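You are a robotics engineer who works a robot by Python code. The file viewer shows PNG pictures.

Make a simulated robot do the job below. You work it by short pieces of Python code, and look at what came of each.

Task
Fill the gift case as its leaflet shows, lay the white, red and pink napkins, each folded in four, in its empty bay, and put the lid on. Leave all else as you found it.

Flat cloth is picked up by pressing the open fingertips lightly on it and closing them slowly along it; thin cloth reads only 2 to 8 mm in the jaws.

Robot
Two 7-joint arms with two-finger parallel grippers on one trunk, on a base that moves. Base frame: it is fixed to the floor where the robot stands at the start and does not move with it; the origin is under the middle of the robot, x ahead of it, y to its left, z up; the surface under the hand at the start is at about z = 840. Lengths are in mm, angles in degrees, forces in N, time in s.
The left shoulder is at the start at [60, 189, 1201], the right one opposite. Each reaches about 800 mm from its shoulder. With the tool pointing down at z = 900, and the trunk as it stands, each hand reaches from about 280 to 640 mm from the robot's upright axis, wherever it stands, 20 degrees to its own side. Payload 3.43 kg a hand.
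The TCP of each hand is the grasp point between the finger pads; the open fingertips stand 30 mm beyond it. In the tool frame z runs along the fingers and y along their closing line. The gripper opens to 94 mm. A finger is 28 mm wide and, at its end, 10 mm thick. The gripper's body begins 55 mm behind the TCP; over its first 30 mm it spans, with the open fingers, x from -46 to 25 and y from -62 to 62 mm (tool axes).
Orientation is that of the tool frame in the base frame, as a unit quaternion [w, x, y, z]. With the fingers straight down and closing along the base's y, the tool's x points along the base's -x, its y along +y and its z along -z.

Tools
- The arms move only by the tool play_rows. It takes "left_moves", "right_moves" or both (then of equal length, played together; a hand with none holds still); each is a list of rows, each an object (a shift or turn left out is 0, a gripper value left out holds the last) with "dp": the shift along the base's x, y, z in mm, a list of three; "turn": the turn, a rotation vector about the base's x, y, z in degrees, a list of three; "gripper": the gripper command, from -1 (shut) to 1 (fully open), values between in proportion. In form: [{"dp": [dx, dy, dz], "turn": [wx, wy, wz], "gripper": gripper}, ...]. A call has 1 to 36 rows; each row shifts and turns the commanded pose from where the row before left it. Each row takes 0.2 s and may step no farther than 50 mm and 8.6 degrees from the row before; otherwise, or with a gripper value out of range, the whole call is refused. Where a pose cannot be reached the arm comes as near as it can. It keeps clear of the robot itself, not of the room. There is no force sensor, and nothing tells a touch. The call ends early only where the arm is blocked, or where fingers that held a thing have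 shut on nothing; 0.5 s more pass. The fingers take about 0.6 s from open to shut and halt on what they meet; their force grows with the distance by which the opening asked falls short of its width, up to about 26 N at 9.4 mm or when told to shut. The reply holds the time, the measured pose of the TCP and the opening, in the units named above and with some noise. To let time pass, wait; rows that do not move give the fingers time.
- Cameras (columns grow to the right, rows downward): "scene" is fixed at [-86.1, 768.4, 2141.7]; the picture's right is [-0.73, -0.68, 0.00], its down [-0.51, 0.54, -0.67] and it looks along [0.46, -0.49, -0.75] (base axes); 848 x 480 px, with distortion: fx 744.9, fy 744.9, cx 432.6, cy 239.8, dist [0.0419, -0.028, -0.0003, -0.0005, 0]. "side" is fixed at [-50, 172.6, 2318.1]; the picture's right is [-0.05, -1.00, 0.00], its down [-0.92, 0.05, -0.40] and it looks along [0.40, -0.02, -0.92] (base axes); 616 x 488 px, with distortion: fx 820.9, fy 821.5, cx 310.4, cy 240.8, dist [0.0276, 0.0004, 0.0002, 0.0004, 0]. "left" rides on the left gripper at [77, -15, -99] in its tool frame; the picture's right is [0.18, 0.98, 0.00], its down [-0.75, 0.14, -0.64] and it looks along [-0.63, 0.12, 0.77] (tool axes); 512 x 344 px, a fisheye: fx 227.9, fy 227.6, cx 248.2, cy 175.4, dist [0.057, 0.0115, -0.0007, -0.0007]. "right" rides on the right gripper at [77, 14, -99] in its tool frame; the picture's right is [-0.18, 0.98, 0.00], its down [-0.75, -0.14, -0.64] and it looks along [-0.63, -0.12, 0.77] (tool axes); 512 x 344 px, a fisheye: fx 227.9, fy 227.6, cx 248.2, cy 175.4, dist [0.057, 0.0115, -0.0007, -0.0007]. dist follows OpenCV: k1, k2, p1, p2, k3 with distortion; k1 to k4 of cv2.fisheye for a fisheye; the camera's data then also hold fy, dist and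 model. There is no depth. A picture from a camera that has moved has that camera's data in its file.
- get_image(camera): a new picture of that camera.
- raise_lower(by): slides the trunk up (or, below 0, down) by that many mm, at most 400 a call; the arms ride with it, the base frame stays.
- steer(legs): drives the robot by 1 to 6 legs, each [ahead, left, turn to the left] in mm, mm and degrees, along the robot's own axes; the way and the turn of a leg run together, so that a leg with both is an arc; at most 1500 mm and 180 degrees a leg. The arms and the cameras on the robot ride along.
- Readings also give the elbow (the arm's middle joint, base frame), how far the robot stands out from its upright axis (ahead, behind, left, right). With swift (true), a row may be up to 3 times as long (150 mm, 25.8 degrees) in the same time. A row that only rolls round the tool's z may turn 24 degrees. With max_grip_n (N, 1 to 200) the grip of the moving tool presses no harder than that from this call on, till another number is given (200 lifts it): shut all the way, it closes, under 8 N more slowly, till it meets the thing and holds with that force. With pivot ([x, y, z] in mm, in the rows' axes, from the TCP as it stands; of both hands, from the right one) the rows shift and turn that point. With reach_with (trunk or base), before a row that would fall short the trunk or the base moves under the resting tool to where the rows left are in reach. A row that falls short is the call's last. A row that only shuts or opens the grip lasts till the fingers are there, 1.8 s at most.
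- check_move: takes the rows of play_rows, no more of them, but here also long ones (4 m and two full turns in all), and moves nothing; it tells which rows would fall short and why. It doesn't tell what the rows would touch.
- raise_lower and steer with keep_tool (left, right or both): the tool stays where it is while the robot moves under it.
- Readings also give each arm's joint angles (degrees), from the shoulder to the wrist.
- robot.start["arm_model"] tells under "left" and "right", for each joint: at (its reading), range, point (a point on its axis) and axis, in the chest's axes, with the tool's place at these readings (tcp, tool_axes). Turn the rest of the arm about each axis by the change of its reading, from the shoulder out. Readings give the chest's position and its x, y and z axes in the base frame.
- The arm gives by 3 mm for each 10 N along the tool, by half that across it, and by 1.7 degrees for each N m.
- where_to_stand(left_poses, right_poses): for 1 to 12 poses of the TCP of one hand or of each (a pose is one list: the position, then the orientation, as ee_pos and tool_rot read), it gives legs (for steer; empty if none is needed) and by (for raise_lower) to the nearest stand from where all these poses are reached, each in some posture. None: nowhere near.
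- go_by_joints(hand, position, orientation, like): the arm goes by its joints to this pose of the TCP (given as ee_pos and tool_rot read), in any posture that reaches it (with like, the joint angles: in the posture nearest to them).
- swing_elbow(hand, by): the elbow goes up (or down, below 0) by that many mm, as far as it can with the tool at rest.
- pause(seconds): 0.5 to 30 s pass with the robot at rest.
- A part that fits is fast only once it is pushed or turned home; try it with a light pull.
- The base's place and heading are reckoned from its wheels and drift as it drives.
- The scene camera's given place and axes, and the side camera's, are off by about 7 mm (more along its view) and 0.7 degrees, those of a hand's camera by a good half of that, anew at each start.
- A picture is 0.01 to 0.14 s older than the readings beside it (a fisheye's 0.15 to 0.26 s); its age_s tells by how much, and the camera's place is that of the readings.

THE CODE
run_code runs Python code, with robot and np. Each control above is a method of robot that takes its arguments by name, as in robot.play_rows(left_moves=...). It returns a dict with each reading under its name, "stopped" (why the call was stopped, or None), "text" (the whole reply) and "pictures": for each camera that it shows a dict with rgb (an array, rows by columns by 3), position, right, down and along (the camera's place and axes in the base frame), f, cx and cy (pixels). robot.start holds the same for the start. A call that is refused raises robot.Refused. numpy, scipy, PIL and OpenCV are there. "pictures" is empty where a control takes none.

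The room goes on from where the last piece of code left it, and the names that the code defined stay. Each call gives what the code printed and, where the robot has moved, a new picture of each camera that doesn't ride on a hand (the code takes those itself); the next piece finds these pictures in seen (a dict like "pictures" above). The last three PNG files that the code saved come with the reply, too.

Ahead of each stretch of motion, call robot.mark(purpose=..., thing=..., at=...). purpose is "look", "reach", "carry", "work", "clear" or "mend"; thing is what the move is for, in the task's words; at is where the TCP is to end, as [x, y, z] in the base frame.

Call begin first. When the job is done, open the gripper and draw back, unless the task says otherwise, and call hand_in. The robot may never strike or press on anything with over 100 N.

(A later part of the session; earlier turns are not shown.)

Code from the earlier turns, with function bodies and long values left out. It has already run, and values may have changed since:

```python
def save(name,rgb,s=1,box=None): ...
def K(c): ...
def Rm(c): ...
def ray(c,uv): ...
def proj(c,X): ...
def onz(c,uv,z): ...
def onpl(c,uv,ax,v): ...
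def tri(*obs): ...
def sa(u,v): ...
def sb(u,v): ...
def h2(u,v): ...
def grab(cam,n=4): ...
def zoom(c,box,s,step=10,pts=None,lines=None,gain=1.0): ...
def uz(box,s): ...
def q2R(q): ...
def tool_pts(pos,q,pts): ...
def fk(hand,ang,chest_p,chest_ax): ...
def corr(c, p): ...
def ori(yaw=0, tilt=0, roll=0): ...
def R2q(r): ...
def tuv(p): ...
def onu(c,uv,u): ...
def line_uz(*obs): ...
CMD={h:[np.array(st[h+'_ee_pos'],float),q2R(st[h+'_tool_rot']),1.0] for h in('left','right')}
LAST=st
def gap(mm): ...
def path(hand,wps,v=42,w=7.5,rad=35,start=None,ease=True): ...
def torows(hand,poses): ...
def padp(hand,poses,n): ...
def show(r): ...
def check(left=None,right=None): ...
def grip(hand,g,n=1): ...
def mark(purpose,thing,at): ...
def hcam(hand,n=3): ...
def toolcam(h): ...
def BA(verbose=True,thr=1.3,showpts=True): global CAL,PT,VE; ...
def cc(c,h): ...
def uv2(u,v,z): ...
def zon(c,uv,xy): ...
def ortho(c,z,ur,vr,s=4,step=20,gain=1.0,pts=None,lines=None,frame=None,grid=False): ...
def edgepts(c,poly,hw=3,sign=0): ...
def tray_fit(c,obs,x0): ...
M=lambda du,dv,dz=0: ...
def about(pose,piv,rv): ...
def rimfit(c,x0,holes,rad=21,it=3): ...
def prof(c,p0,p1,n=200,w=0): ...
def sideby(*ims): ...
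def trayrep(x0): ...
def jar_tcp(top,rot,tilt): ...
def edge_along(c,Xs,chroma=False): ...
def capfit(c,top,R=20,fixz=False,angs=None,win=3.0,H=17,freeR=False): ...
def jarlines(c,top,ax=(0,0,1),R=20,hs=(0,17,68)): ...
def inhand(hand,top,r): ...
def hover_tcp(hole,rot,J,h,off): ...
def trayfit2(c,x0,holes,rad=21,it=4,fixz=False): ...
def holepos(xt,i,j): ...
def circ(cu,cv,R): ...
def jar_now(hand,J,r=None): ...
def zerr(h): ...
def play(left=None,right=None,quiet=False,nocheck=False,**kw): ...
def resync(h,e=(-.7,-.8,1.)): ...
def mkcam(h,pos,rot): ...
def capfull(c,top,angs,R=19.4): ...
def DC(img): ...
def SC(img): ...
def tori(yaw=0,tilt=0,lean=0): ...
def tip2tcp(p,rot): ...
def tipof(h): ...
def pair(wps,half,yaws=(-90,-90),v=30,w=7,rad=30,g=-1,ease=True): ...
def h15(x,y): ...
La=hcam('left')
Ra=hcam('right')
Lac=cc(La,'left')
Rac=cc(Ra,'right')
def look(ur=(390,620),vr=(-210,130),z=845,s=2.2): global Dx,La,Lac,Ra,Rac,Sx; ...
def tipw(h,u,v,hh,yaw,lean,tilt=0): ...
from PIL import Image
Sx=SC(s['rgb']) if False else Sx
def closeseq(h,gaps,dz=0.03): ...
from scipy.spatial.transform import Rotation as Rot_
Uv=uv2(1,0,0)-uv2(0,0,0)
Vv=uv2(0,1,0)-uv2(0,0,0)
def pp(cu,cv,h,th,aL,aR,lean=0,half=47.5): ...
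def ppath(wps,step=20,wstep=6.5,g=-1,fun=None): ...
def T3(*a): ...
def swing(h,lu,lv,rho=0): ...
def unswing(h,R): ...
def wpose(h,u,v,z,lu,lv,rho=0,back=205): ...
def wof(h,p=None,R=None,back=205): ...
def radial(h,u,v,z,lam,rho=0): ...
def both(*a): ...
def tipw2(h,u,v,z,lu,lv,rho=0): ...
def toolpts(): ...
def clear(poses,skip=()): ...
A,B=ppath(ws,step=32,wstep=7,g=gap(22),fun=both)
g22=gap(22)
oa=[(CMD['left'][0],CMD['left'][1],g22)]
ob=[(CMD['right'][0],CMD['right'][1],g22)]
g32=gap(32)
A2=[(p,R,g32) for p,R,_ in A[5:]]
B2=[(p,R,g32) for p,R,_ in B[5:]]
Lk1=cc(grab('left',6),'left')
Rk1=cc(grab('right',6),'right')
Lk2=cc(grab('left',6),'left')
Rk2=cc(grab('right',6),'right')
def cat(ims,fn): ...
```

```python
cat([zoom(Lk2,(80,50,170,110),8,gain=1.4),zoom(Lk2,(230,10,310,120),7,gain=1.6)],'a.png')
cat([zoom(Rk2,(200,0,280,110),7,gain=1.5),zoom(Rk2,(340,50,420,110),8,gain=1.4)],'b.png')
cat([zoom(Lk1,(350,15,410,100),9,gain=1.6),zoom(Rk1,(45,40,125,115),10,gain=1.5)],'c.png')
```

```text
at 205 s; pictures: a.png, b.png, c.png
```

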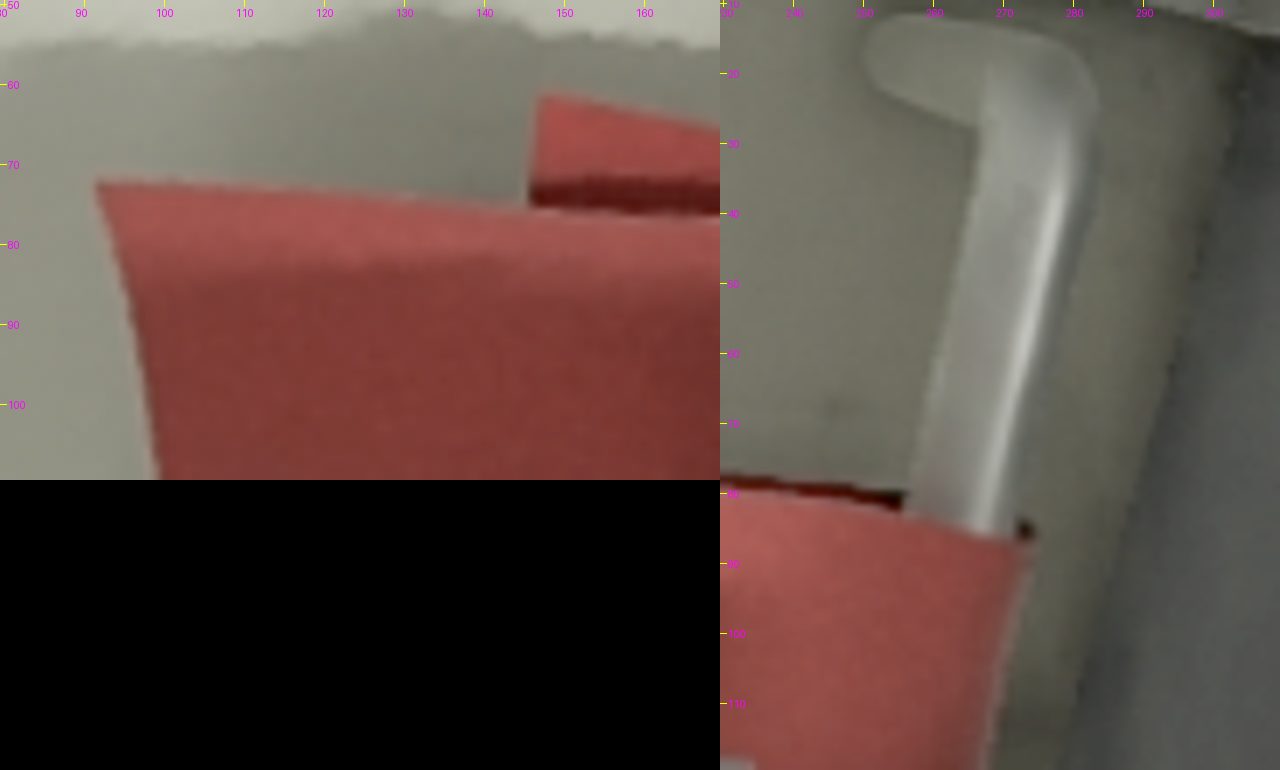

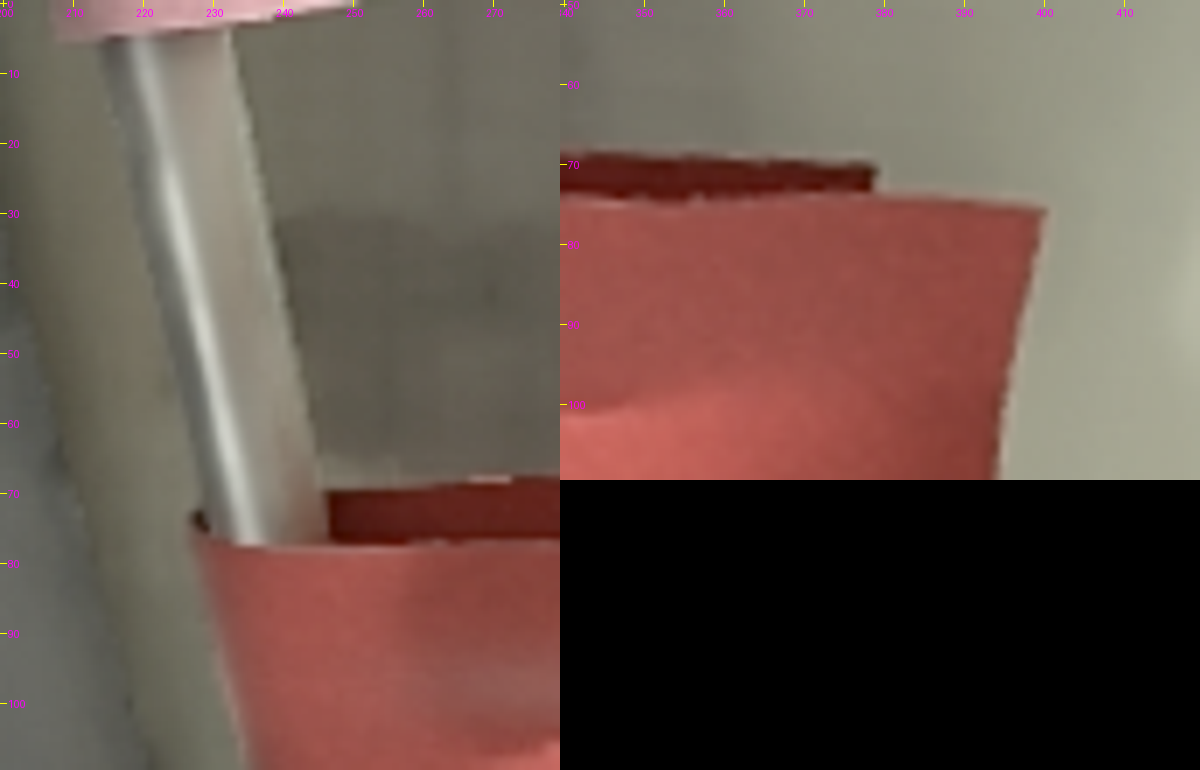

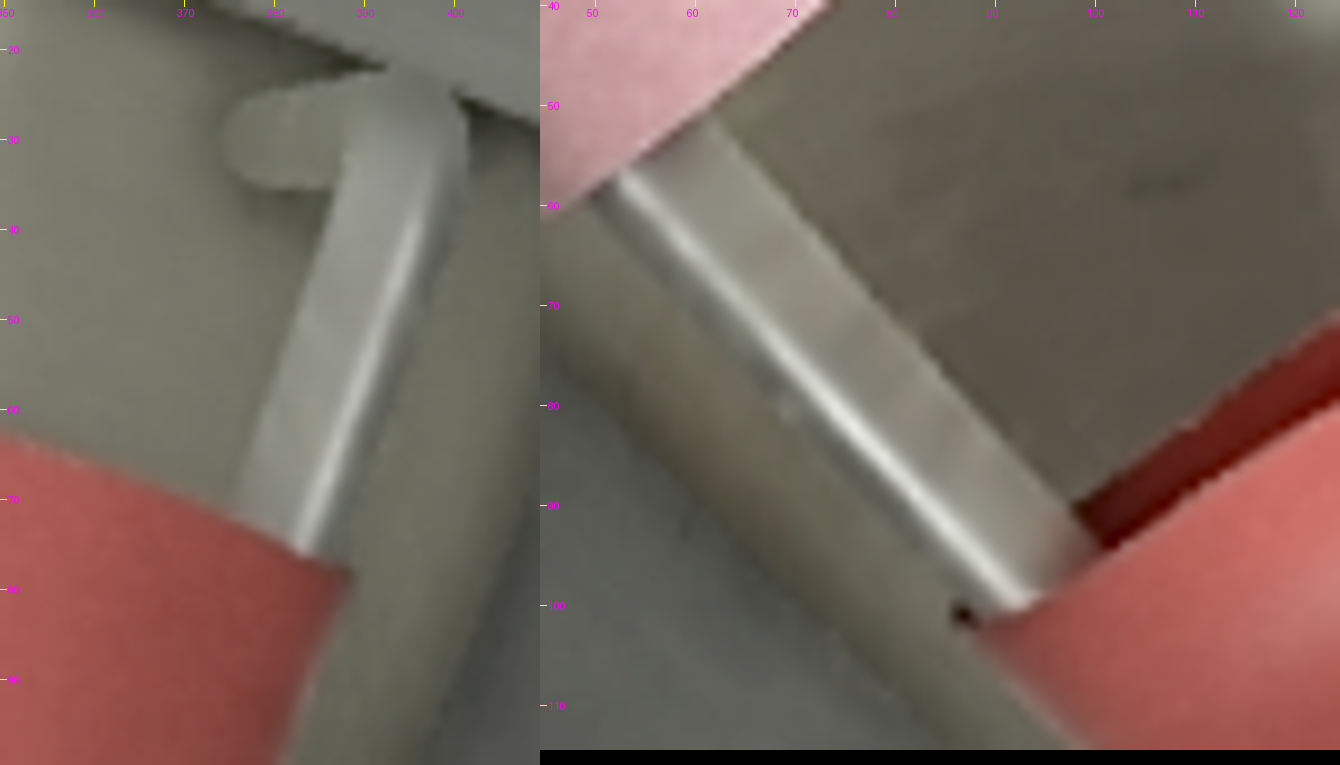

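```python
from scipy.optimize import least_squares
print(ray(Lk2,(256,82)))
def ray_uz(c,q):
    r=ray(c,q)
    if isinstance(r,tuple): o,d=r
    else: o,d=np.array(c['position'] if 'position' in c else c['p']),r
    o=tuv(o); d=np.array([d@Uv,d@Vv,d[2]]); return o,d
def railfit(obs):
    def res(x):
        out=[]
        for c,q,sg in obs:
            o,d=ray_uz(c,q); n=np.array([-d[2],d[0]]); n/=np.linalg.norm(n)
            out.append(n@(np.array([o[0],o[2]])-x[:2])-sg*x[2])
        return out
    s=least_squares(res,[688,1163,6]); return s.x.round(1),np.round(s.fun,1)
oL=[(Lk2,q,-1) for q in ((256,82),(259.5,65),(263,48))]+[(Lk2,q,1) for q in ((272,84),(276,66),(280.5,46))]+[(Lk1,q,-1) for q in ((375.5,70),(381,55),(386,42))]+[(Lk1,q,1) for q in ((386,77),(392,59),(398,42))]
oR=[(Rk2,q,-1) for q in ((246.5,75),(241,45),(234,12))]+[(Rk2,q,1) for q in ((229.5,74),(222.5,45),(214.5,12))]+[(Rk1,q,-1) for q in ((99.5,93),(80,72.5),(63,53.5))]+[(Rk1,q,1) for q in ((88.5,100),(70,80),(52,61))]
print(railfit(oL)); print(railfit(oR))
for nm,a in (('L front',((Lk2,(91.5,72.3)),(Lk1,(251,36.8)))),('L back',((Lk2,(146.7,61.2)),(Lk1,(292.5,40.7)))),('L top',((Lk2,(274.5,85.5)),(Lk1,(388.5,78)))),
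             ('R front',((Rk2,(400,75.7)),(Rk1,(203.5,30.3)))),('R back',((Rk2,(379,70.2)),(Rk1,(190.8,34.5)))),('R top',((Rk2,(226.7,73.5)),(Rk1,(85.5,101))))):
    r=tri(*a); print(nm,tuv(r[0]).round(1),r[1])
print(tuv(tipof('left')),tuv(tipof('right')))
```

```text
(array([ 537.9,  313.1, 1114.1]), array([ 0.9, -0.4,  0.2]))
(array([ 619.5, 1148. ,    4.2]), array([ 0.2,  0.1,  0.1,  0.1, -0.1, -0.3, -0.3, -0.2,  0.2,  0.4, -0.1, -0.1]))
(array([ 718.9, 1171.5,    7.5]), array([-0.1, -0.7, -0.6,  0.6,  0.7,  0.8,  0.2,  0.6,  0.5, -0.2, -1. , -0.9]))
L front [ 694.   306.  1023.9] [1. 1.]
L back [ 715.1  310.  1066.9] [1.1 1.1]
L top [ 692.5  304.3 1178.1] [1.8 1.8]
R front [ 684.4   62.2 1033. ] [0.2 0.2]
R back [ 708.3   65.3 1042.8] [0. 0.]
R top [ 701.1   55.  1176.4] [0.7 0.7]
[ 628.   287.  1152.5] [ 628.    79.  1152.5]
at 205 s; pictures: none, as the robot has not moved
```

```python
def railpose(h,v,d,off=0,lean=102,rc=None):
    # tip d mm past the rail's axis along the tool, off = shift of the hand upward across the tool
    rc=rc or RC[h]
    R=swing(h,lean,0); z=R.apply([0,0,1]); up=np.cross(z,Vv); up*=np.sign(up[2])
    tip=uv2(rc[0],v,rc[1])+d*z+off*up
    return tip-30*z,R
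RC={'left':(698,1167.5),'right':(698,1166)}
A=path('left',[(*railpose('left',284,-30),g32)],v=14); B=path('right',[(*railpose('right',80,-30),g32)],v=14)
print(len(A),len(B),clear(A),clear(B))
mark('reach','red napkin',A[-1][0])
r=play(A,B)
Lk3=cc(grab('left',6),'left'); Rk3=cc(grab('right',6),'right')
cat([zoom(Lk3,(0,0,512,344),1.6,step=20,gain=1.3),zoom(Rk3,(0,0,512,344),1.6,step=20,gain=1.3)],'a.png')
cat([zoom(Lk3,(215,20,325,150),6.5,gain=1.6),zoom(Rk3,(180,10,290,140),6.5,gain=1.5)],'b.png')
```

```text
4 4 {'shelf': (24, 3), 'leaflet': (39, 3), 'wshelf': (79, 3), 'wall': (577, 2), 'case': (164, 0), 'jars': (141, 0), 'table': (217, 0)} {'shelf': (25, 3), 'leaflet': (40, 3), 'wshelf': (277, 2), 'wall': (325, 0), 'case': (163, 3), 'jars': (164, 2), 'table': (216, 3)}
left [ 661.9  222.8 1156.1] err [-0.9 -0.9  1.1] [ 0.1  0.4 -0.4] gap 32.2 J [7.5, 31.4, 45.7, 74.9, -13.4, -74.4, -83.7] elb [303.0, 220.8, 1338.9]
right [ 644.    19.9 1154.1] err [ 0.  -0.7  0.6] [-0.   0.2 -0. ] gap 32.0 J [-30.6, 31.1, 62.6, 44.6, 38.2, -68.1, -114.8] elb [265.0, -66.8, 1293.1]
t 206.9 chest [2.6, 1.0, 1200.9] stopped None
at 207 s; pictures: scene, side, a.png, b.png
```

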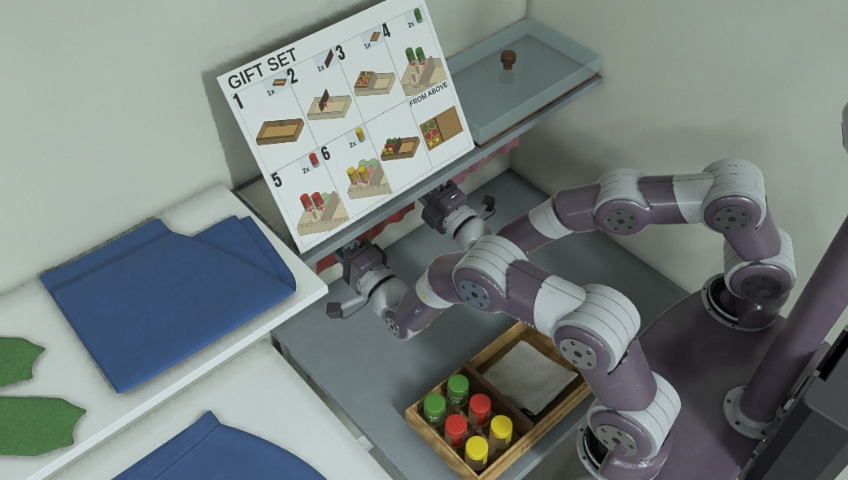

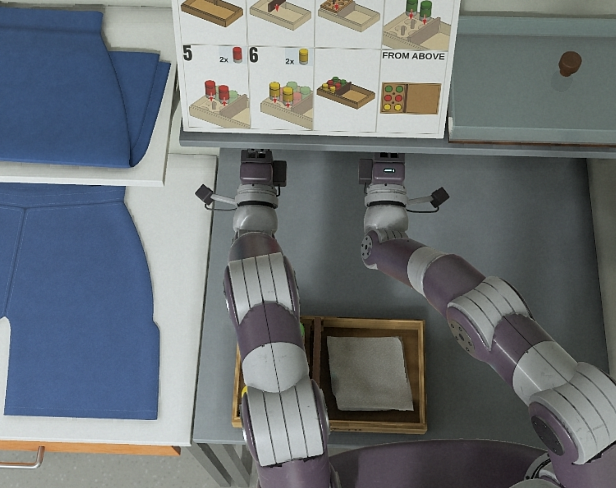

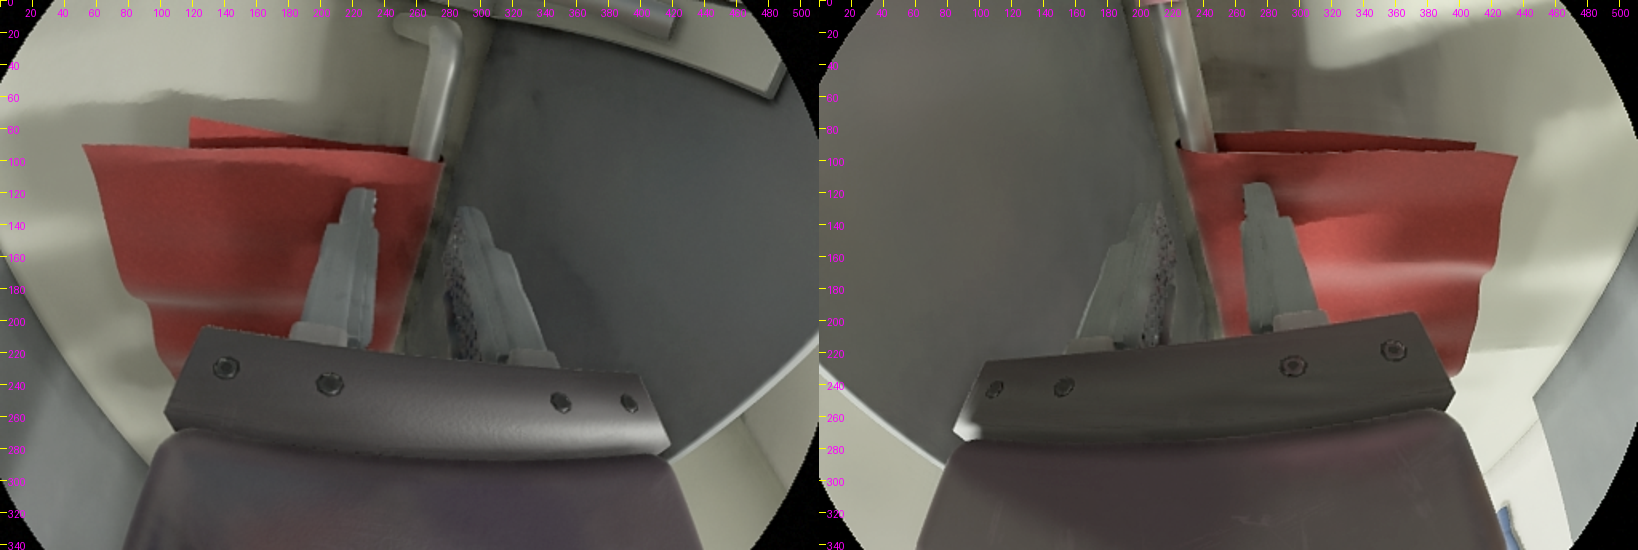

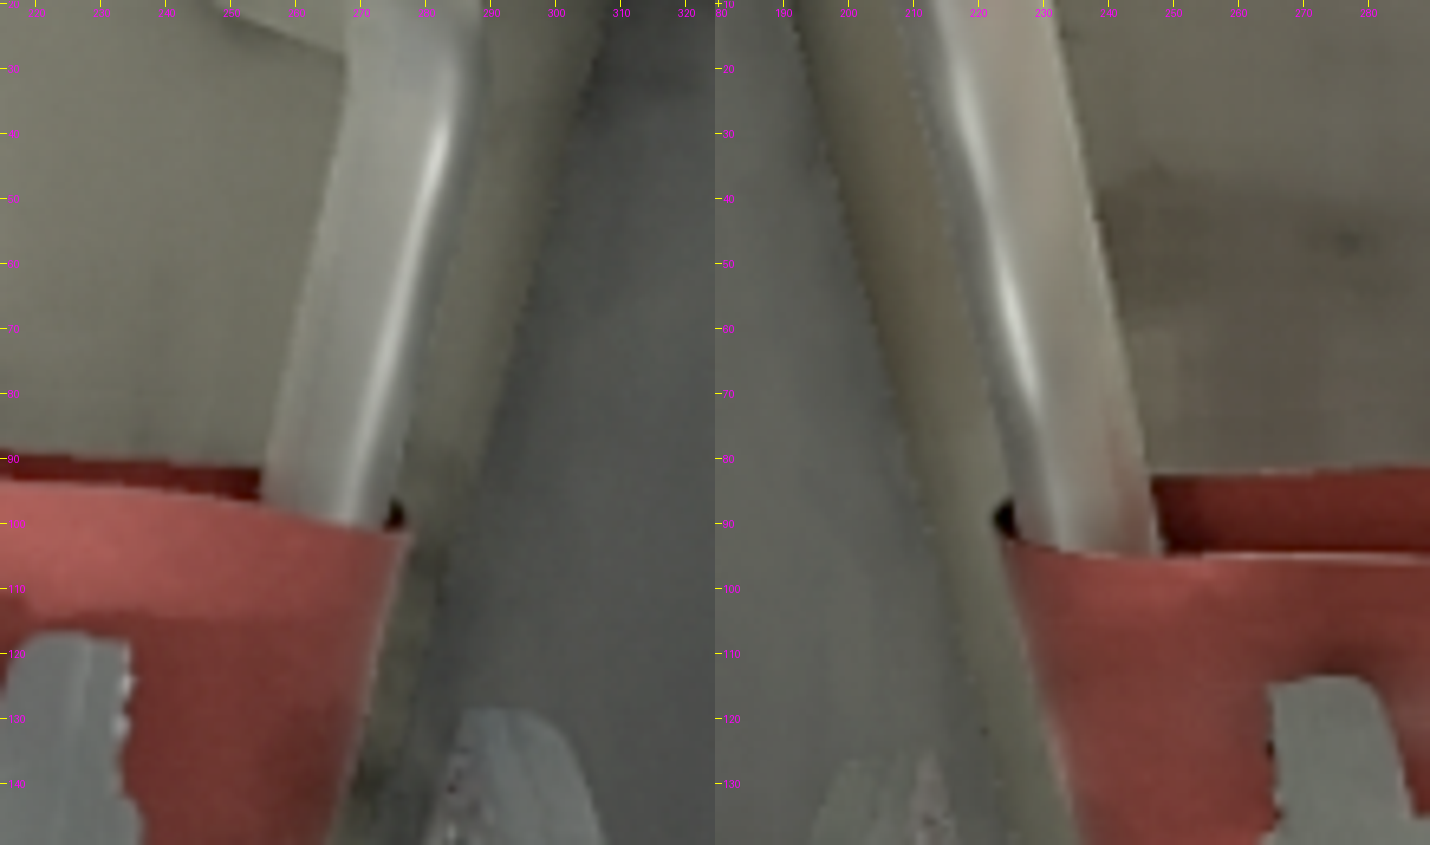

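```python
cat([zoom(Lk3,(40,60,140,110),7,gain=1.5),zoom(Rk3,(380,70,460,120),7,gain=1.4)],'a.png')
oL3=oL+[(Lk3,q,-1) for q in ((254.7,95),(260,70),(265,45))]+[(Lk3,q,1) for q in ((274.3,96),(281,70),(287.5,45))]
oR3=oR+[(Rk3,q,-1) for q in ((248,92),(242,60),(234.7,25))]+[(Rk3,q,1) for q in ((225.3,88),(219,60),(211,25))]
print(railfit(oL3)); print(railfit(oR3))
for nm,a in (('L top',((Lk2,(274.5,85.5)),(Lk1,(388.5,78)),(Lk3,(277,99.5)))),('L top23',((Lk2,(274.5,85.5)),(Lk3,(277,99.5)))),
             ('R top',((Rk2,(226.7,73.5)),(Rk1,(85.5,101)),(Rk3,(222.5,89.5)))),('R top23',((Rk2,(226.7,73.5)),(Rk3,(222.5,89.5))))):
    r=tri(*a); print(nm,tuv(r[0]).round(1),r[1])
for c,lo,hi in ((Lk3,(254.7,95),(274.3,96)),(Rk3,(248,92),(225.3,88))):
    for q in (lo,hi):
        o,d=ray_uz(c,q); print([round(o[2]+(u-o[0])*d[2]/d[0],1) for u in (690,698,706)],o.round(1))
```

```text
(array([ 668.1, 1161.2,    5.6]), array([ 1.3,  1.2,  1.1,  1.9,  1.6,  1.3, -0.8, -0.7, -0.2, -0.5, -1.1, -1.1, -0.5, -0.5, -0.8, -0.7, -0.7, -0.7]))
(array([ 709.9, 1169. ,    7.5]), array([ 0.3, -0.3, -0.2,  0.4,  0.5,  0.6, -0. ,  0.4,  0.3, -0.9, -1.7, -1.6,  0.1, -0.3, -0.3,  1.4,  0.9,  0.5]))
L top [ 690.7  304.6 1177.8] [1.6 2.  0.5]
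L top23 [ 693.1  304.1 1179.8] [0.6 0.6]
R top [ 694.5   53.3 1174.3] [0.6 0.9 0.5]
R top23 [ 697.4   54.4 1175.8] [0.2 0.2]
[np.float64(1161.6), np.float64(1164.0), np.float64(1166.5)] [ 549.   358.6 1118. ]
[np.float64(1175.4), np.float64(1178.7), np.float64(1181.9)] [ 549.   358.6 1118. ]
[np.float64(1155.8), np.float64(1158.0), np.float64(1160.2)] [ 547.6    4.3 1116. ]
[np.float64(1170.8), np.float64(1173.9), np.float64(1177.0)] [ 547.6    4.3 1116. ]
at 207 s; pictures: a.png
```

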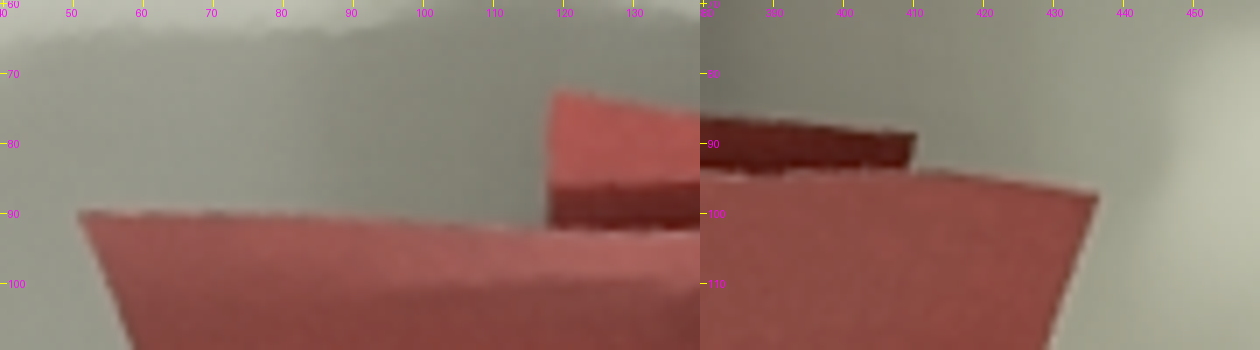

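```python
F={'L front':[(Lk1,(251,36.8)),(Lk2,(91.5,72.3)),(Lk3,(51,89.8))],'L back':[(Lk1,(292.5,40.7)),(Lk2,(146.7,61.2)),(Lk3,(118.5,72.5))],
   'R front':[(Rk1,(203.5,30.3)),(Rk2,(400,75.7)),(Rk3,(436.5,97.5))],'R back':[(Rk1,(190.8,34.5)),(Rk2,(379,70.2)),(Rk3,(410.5,88.5))]}
for nm,a in F.items():
    r=tri(*a); r2=tri(*a[1:]); print(nm,tuv(r[0]).round(1),r[1],tuv(r2[0]).round(1),r2[1])
# overlay: fingertip pads and rail
for c,h in ((Lk3,'left'),(Rk3,'right')):
    p,R=np.array(LAST[h+'_ee_pos']),q2R(LAST[h+'_tool_rot'])
    R=R if hasattr(R,'apply') else Rot_.from_matrix(R)
    print(h,[np.round(proj(c,p+R.apply(q)),1) for q in ((14,16,30),(14,-16,30),(10,16,30),(10,-16,30))])
```

```text
L front [ 691.8  306.2 1024.7] [1.  1.  0.4] [ 685.1  308.2 1029. ] [0.1 0.1]
L back [ 711.9  310.2 1067.4] [1.2 1.2 0.5] [ 698.4  313.7 1071.6] [0. 0.]
R front [ 684.1   61.5 1032.9] [0.4 0.8 1.2] [ 685.7   61.9 1032. ] [1. 1.]
R back [ 704.1   63.6 1043.4] [0.6 0.9 1.3] [ 698.5   61.4 1045.7] [1. 1.]
left [array([285.5, 127.5]), array([234.6, 118.7]), array([283.8, 132.9]), array([233.6, 124.4])]
right [array([262.5, 115.4]), array([212.1, 124.3]), array([263.5, 121.2]), array([213.8, 129.7])]
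at 207 s; pictures: none, as the robot has not moved
```

```python
RC={'left':(697,1169.6),'right':(697,1165.1)}
A=path('left',[(*railpose('left',284,-14,-1),g32),(*railpose('left',284,4,-2),g32)],v=10,rad=5)
B=path('right',[(*railpose('right',78,-14,-1),g32),(*railpose('right',78,13,-2),g32)],v=11,rad=5)
print(len(A),len(B),clear(A)['shelf'],clear(B)['shelf'])
mark('reach','red napkin',A[-1][0])
r=play(A,B)
def hands(fn='a.png',box=None,s=1.6,n=3,gain=1.4):
    global La,Ra,Lac,Rac
    La=grab('left',n); Ra=grab('right',n); Lac=cc(La,'left'); Rac=cc(Ra,'right')
    cat([zoom(Lac,(0,0,512,344),1.6,step=20,gain=1.3),zoom(Rac,(0,0,512,344),1.6,step=20,gain=1.3)],fn)
hands()
cat([zoom(Lac,(205,70,325,190),6.5,gain=1.7),zoom(Rac,(180,60,300,180),6.5,gain=1.6)],'b.png')
```

```text
5 5 (17, 4) (19, 4)
left [ 693.8  219.1 1164.5] err [-1.5 -1.6  2.3] [ 0.1  0.4 -0.4] gap 32.2 J [6.5, 35.9, 41.5, 69.0, -12.8, -68.9, -82.9] elb [314.1, 218.1, 1330.9]
right [ 685.    14.1 1160.7] err [-0.1 -0.7  1.1] [-0.   0.2 -0. ] gap 32.0 J [-27.6, 38.7, 55.4, 39.0, 36.8, -62.6, -116.5] elb [285.9, -71.0, 1280.1]
t 209.0 chest [3.0, 1.1, 1201.1] stopped None
at 209 s; pictures: scene, side, a.png, b.png
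```

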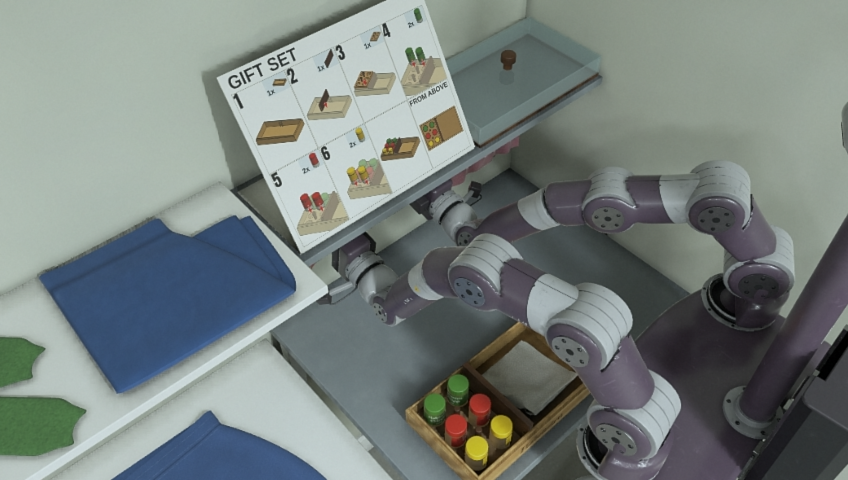

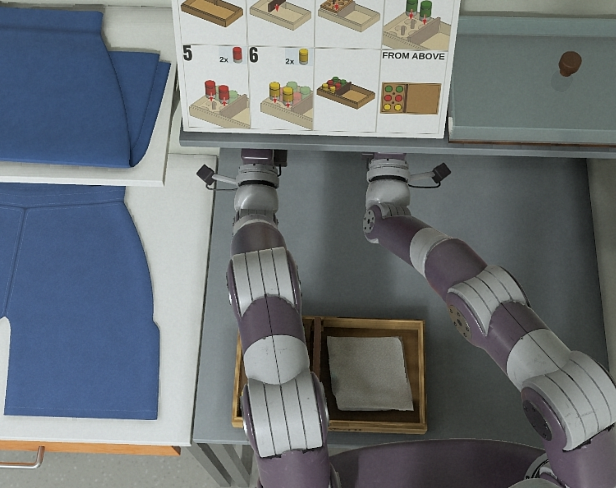

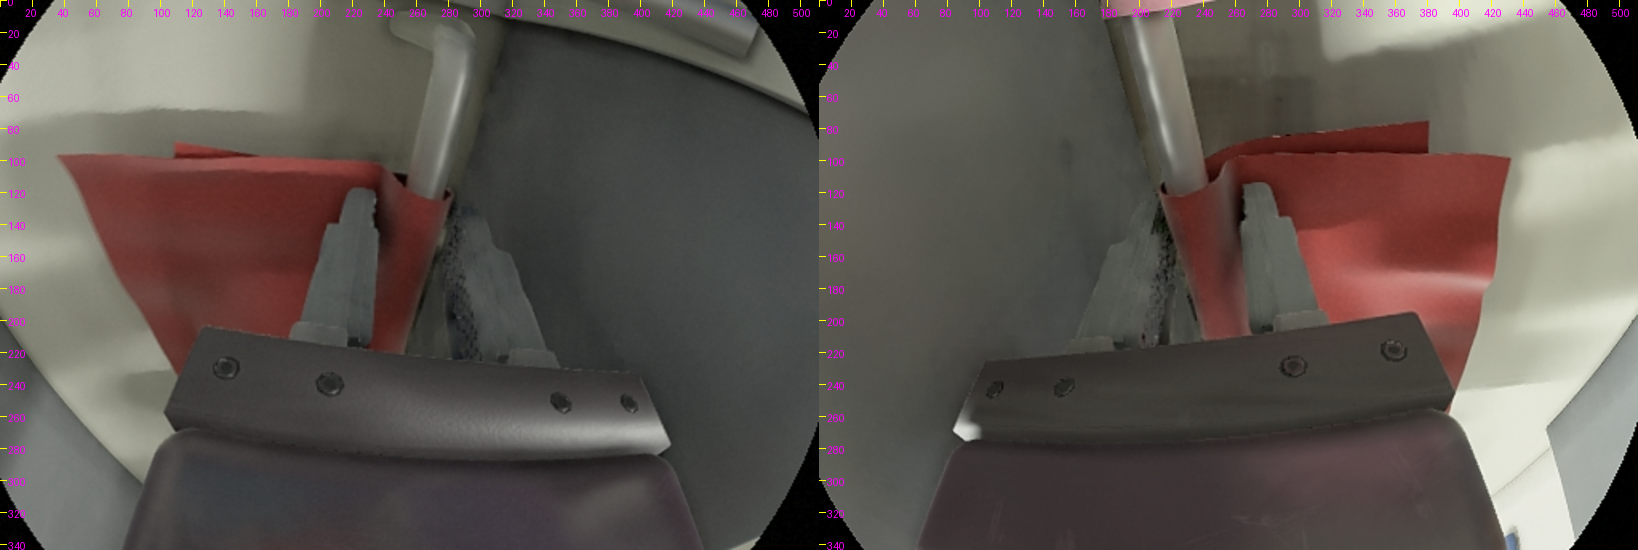

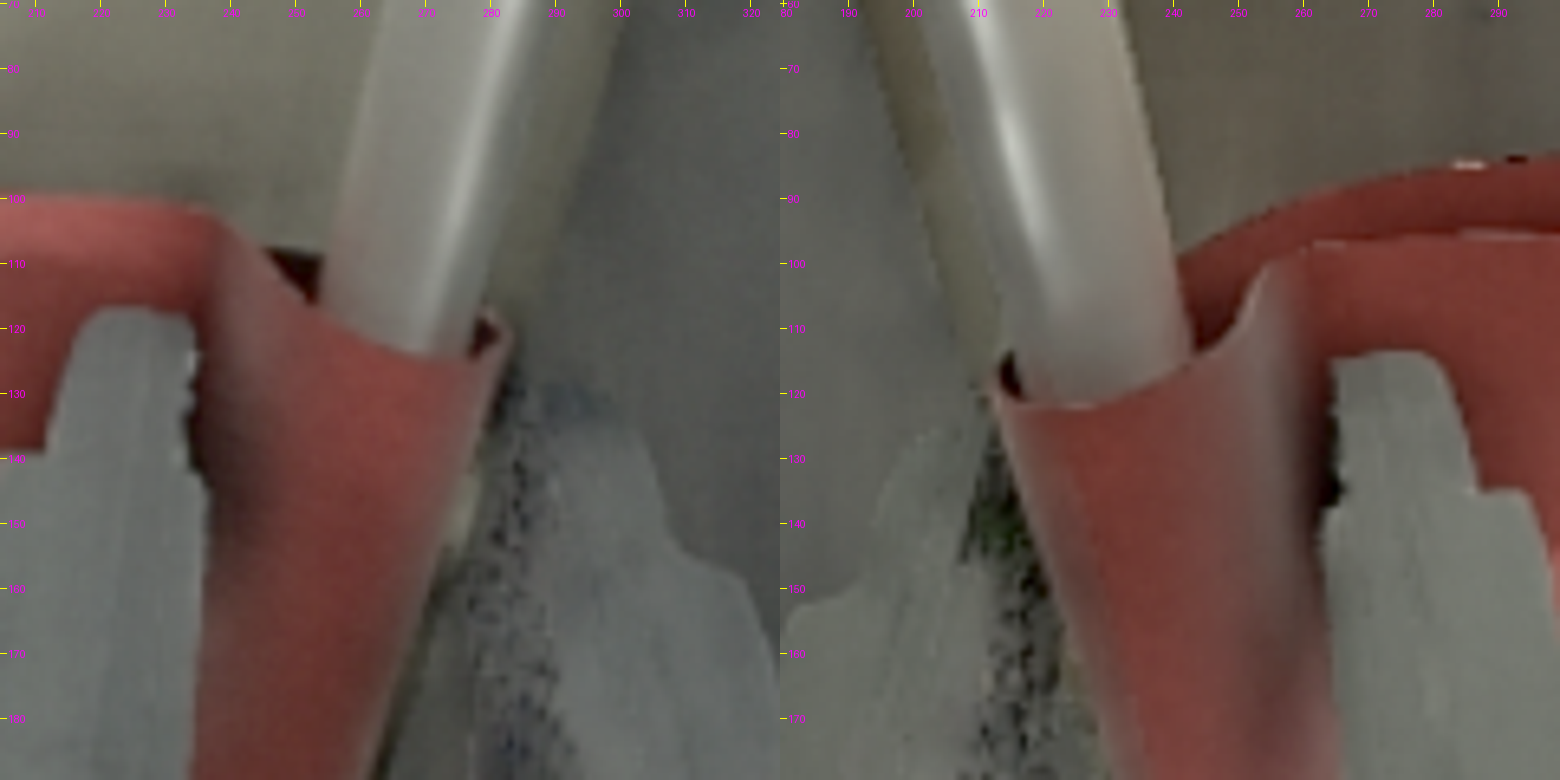

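```python
Lk4,Rk4=Lac,Rac
def toolf(h):
    p=np.array(LAST[h+'_ee_pos']); R=q2R(LAST[h+'_tool_rot']); R=R if hasattr(R,'apply') else Rot_.from_matrix(R)
    return p,R
def rail_in_tool(h,c,lo,hi,zs=(15,20,25,30)):
    p,R=toolf(h); out=[]
    for z in zs:
        ys=[]
        for q in (lo,hi):
            o,d=ray(c,q); o=R.inv().apply(o-p); d=R.inv().apply(d)
            ys.append(o[1]+(z-o[2])*d[1]/d[2])
        out.append((z,round(np.mean(ys),1),round(abs(ys[0]-ys[1]),1)))
    return out
print(rail_in_tool('left',Lk4,(253.8,113),(278,114)))
print(rail_in_tool('right',Rk4,(242.5,108),(215,110)))
for h,a in (('left',((Lk3,(277,99.5)),(Lk4,(283,121)))),('right',((Rk3,(222.5,89.5)),(Rk4,(212,117))))):
    r=tri(*a); p,R=toolf(h); print(tuv(r[0]).round(1),r[1],R.inv().apply(r[0]-p).round(1))
```

```text
[(15, np.float64(-0.9), np.float64(12.7)), (20, np.float64(-0.1), np.float64(13.2)), (25, np.float64(0.7), np.float64(13.8)), (30, np.float64(1.6), np.float64(14.4))]
[(15, np.float64(-0.8), np.float64(14.6)), (20, np.float64(-1.7), np.float64(15.3)), (25, np.float64(-2.5), np.float64(15.9)), (30, np.float64(-3.4), np.float64(16.6))]
[ 679.6  309.  1174. ] [0.4 0.4] [26.9  7.5 10.5]
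[ 697.8   54.2 1176.4] [0.3 0.3] [ 23.1 -11.9  19.9]
at 209 s; pictures: none, as the robot has not moved
```

```python
def tray(h,c,q):
    p,R=toolf(h); o,d=ray(c,q); return R.inv().apply(o-p),R.inv().apply(d)
for h,c,qb,qs in (('left',Lk4,(228,99.5),((283,121),(268,124),(250,108))),('right',Rk4,(265,96.5),((212,117),(225,122),(241,99)))):
    o,d=tray(h,c,qb); P=o+(32-o[2])/d[2]*d; print(h,'bend',P.round(1))
    for q in qs:
        o,d=tray(h,c,q); print('  ',q,(o+(P[0]-o[0])/d[0]*d).round(1))
```

```text
left bend [ 25. -22.  32.]
   (283, 121) [25.   9.1 15. ]
   (268, 124) [25.   0.2  7.9]
   (250, 108) [25.  -8.9 24.5]
right bend [25.1 19.3 32. ]
   (212, 117) [ 25.1 -11.   15.8]
   (225, 122) [25.1 -2.8  6.4]
   (241, 99) [25.1  4.7 34.7]
at 209 s; pictures: none, as the robot has not moved
```

```python
g22=gap(22)
A=[(*railpose('left',284,0,-2),g32),(*railpose('left',284,-2.5,-4),g32),(*railpose('left',284,-3,-6),g22)]
B=[(*railpose('right',78,13.5,-2.5),g32),(*railpose('right',78,14,-3),g32),(*railpose('right',78,14,-4),g22)]
mark('work','red napkin',A[-1][0])
r=play(A,B,max_grip_n=8)
hands()
cat([zoom(Lac,(205,70,325,190),6.5,gain=1.7),zoom(Rac,(180,60,300,180),6.5,gain=1.6)],'b.png')
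Lk5,Rk5=Lac,Rac
```

```text
left [ 687.2  219.9 1160.7] err [-2.2 -1.4  3.8] [ 0.2 -0.  -0.3] gap 20.8 J [6.7, 35.7, 42.4, 69.6, -12.9, -70.4, -83.2] elb [312.8, 218.9, 1329.0]
right [ 685.3   14.8 1160. ] err [-1.2  0.1  2.1] [-0.1  0.2 -0.1] gap 20.6 J [-27.6, 39.4, 54.9, 38.6, 36.8, -62.4, -116.7] elb [287.1, -70.0, 1277.9]
t 211.0 chest [1.5, 1.0, 1201.1] stopped None
at 211 s; pictures: scene, side, a.png, b.png
```

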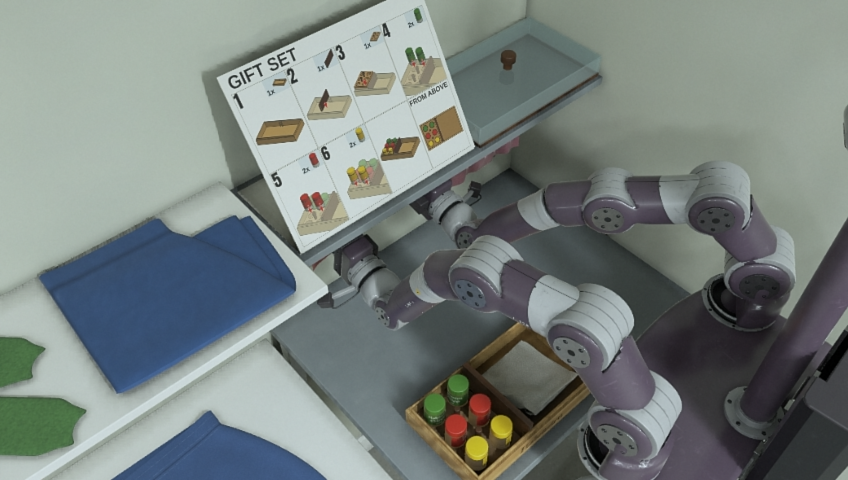

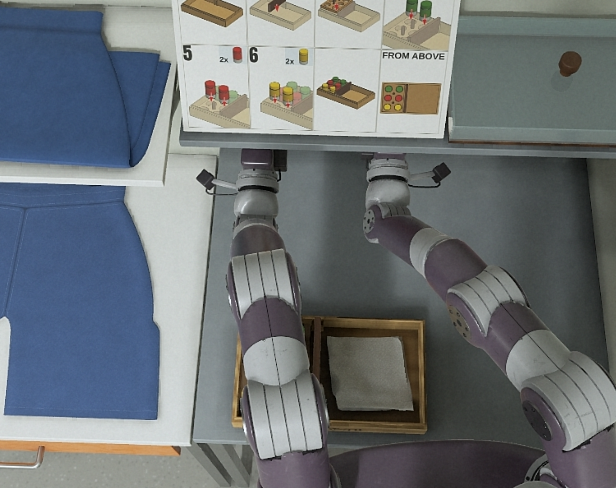

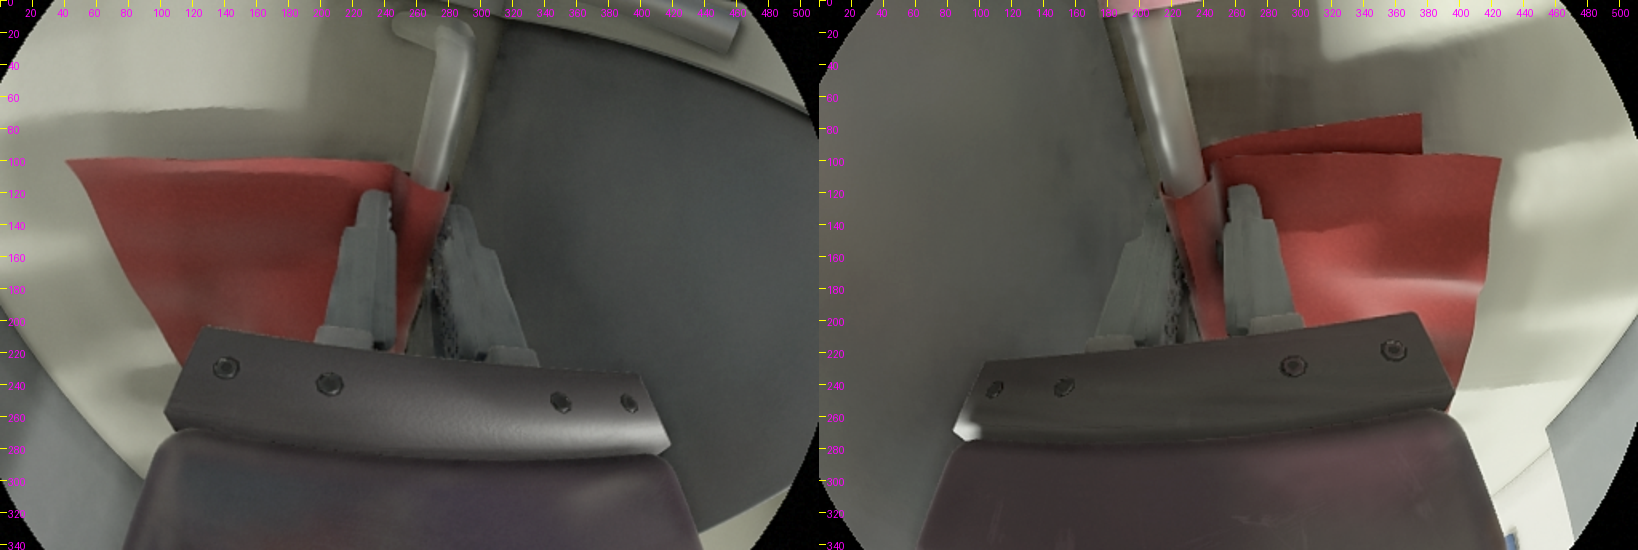

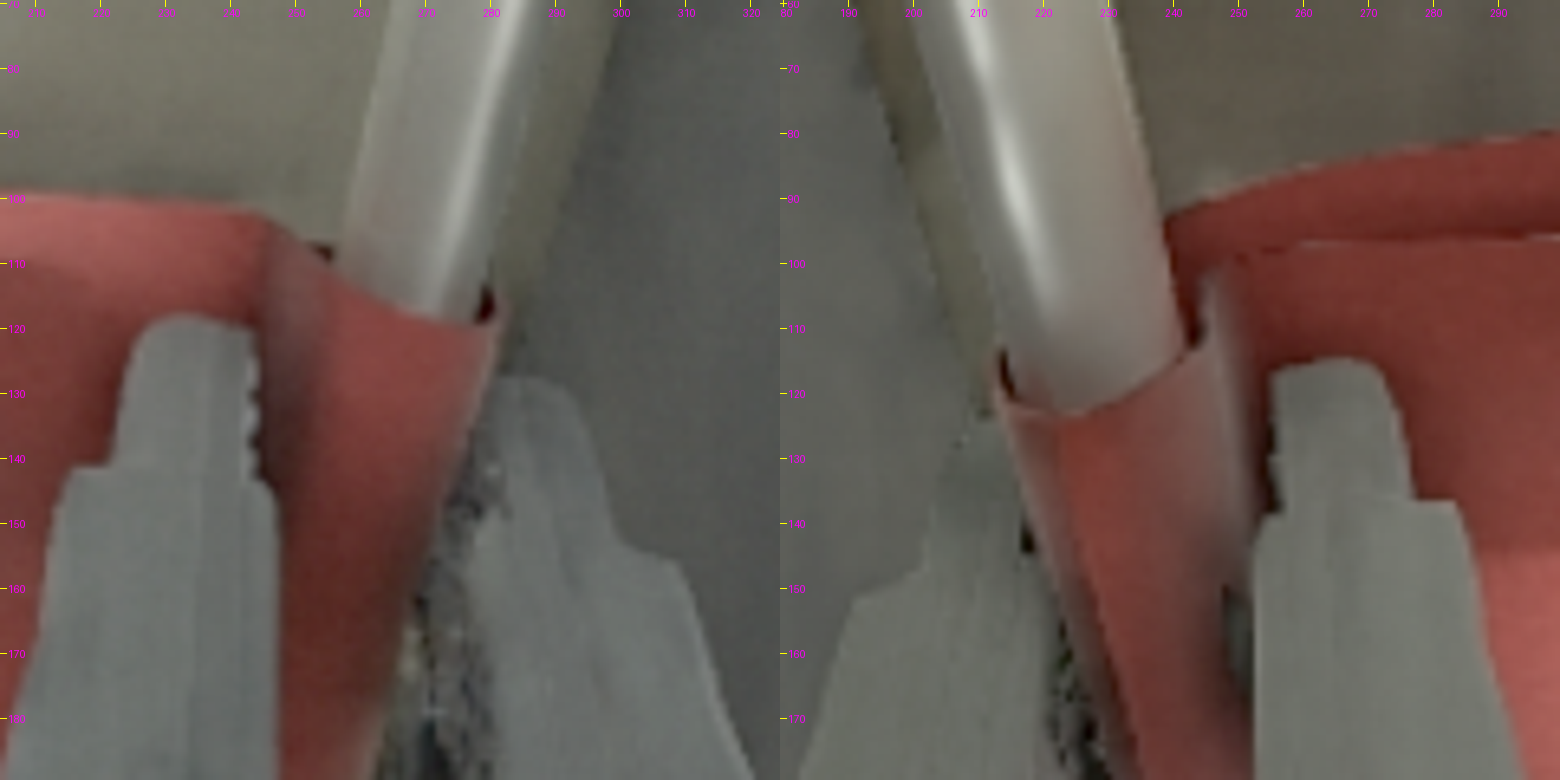

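```python
A=[(*railpose('left',284,d,-6),g22) for d in (-1.5,0,1.5)]
B=[(*railpose('right',78,d,-4),g22) for d in (11.2,8.3,5.3)]
mark('work','red napkin',A[-1][0])
r=play(A,B)
hands()
Lk6,Rk6=Lac,Rac
cat([zoom(Lk5,(20,60,300,150),2.8,gain=1.7),zoom(Rk5,(190,50,470,140),2.8,gain=1.6)],'b.png')
cat([zoom(Lk6,(20,60,300,150),2.8,gain=1.7),zoom(Rk6,(190,50,470,140),2.8,gain=1.6)],'c.png')
```

```text
left [ 691.5  219.1 1161.7] err [-2.2 -1.8  3.9] [ 0.2 -0.  -0.3] gap 21.0 J [6.6, 36.3, 41.9, 68.8, -12.8, -69.8, -83.2] elb [315.1, 218.2, 1327.9]
right [ 677.3   14.7 1157.6] err [-0.7 -0.7  1.5] [-0.1  0.3  0. ] gap 20.5 J [-28.0, 37.7, 56.5, 40.0, 36.9, -63.7, -116.1] elb [283.1, -70.0, 1280.8]
t 212.3 chest [1.8, 0.9, 1201.0] stopped None
at 213 s; pictures: scene, side, a.png, b.png, c.png
```

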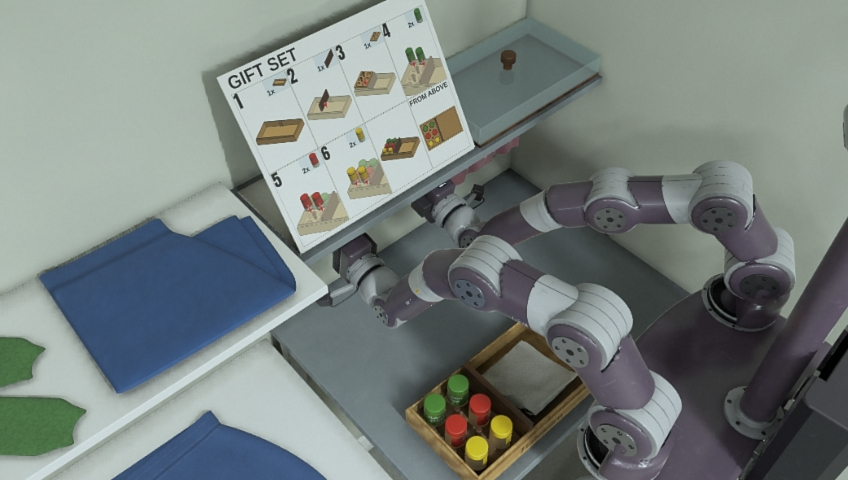

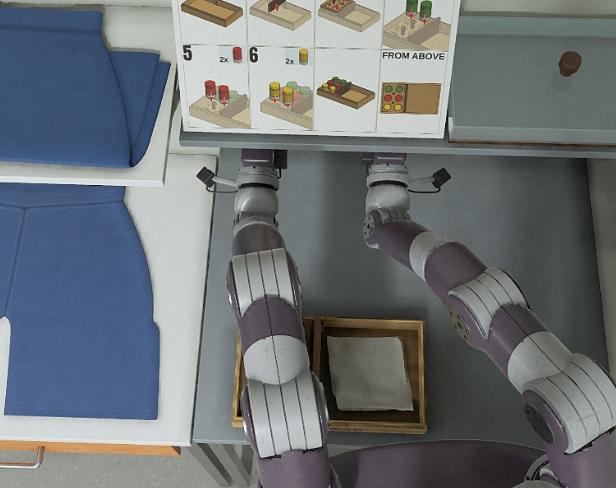

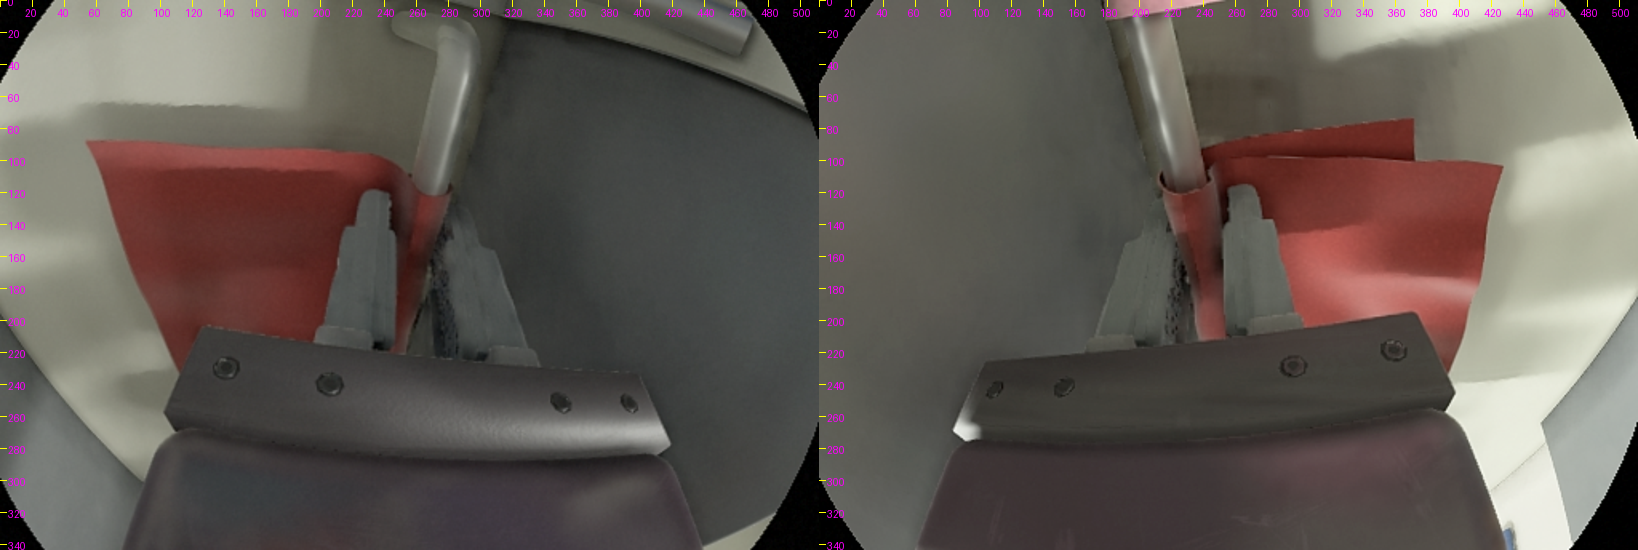

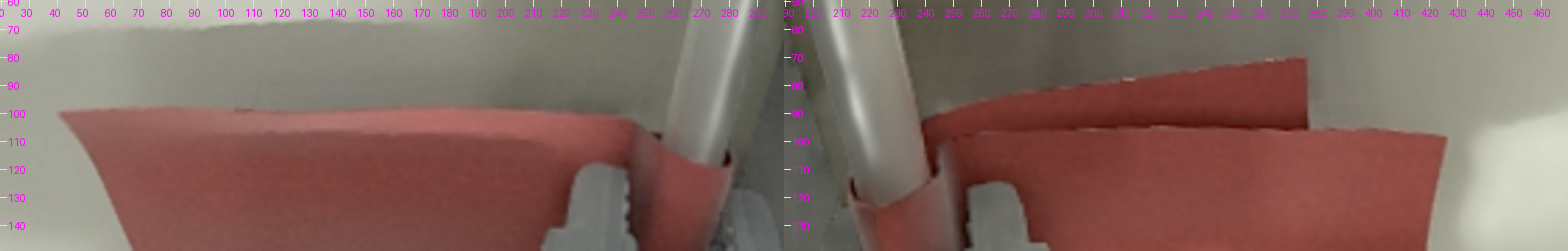

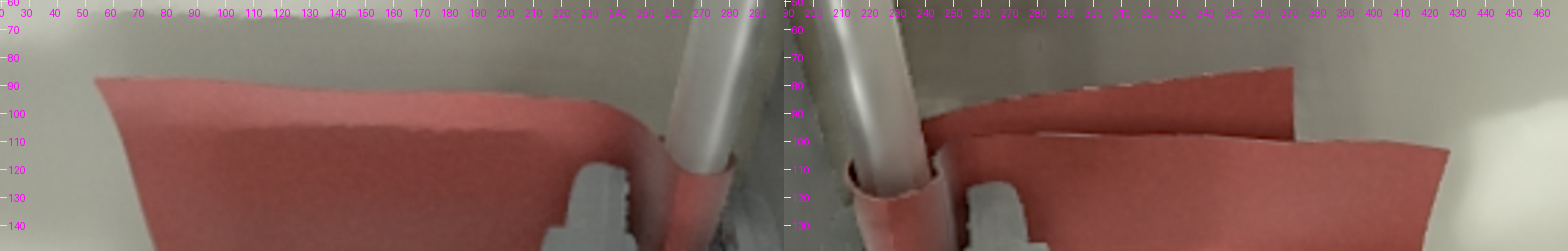

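```python
A=[(*railpose('left',284,1.5,-2.6),-1)]
B=[(*railpose('right',78,5.3,-1.0),-1)]
A=A+A; B=B+B
mark('work','red napkin',A[-1][0])
r=play(A,B,max_grip_n=8)
hands()
cat([zoom(Lac,(205,70,325,190),6.5,gain=1.7),zoom(Rac,(180,60,300,180),6.5,gain=1.6)],'b.png')
```

```text
left [ 690.9  219.4 1163.6] err [-2.1 -1.5  2.5] [ 0.2  0.1 -0.4] gap 16.5 J [6.6, 35.7, 41.9, 69.2, -12.9, -69.5, -83.0] elb [314.0, 218.0, 1329.9]
right [ 677.1   14.8 1159.7] err [-0.3 -0.7  0.7] [-0.1 -0.   0.4] gap 16.2 J [-27.9, 37.2, 56.7, 40.2, 36.2, -63.6, -115.7] elb [283.0, -71.0, 1282.0]
t 213.5 chest [2.0, 0.9, 1200.9] stopped None
at 214 s; pictures: scene, side, a.png, b.png
```

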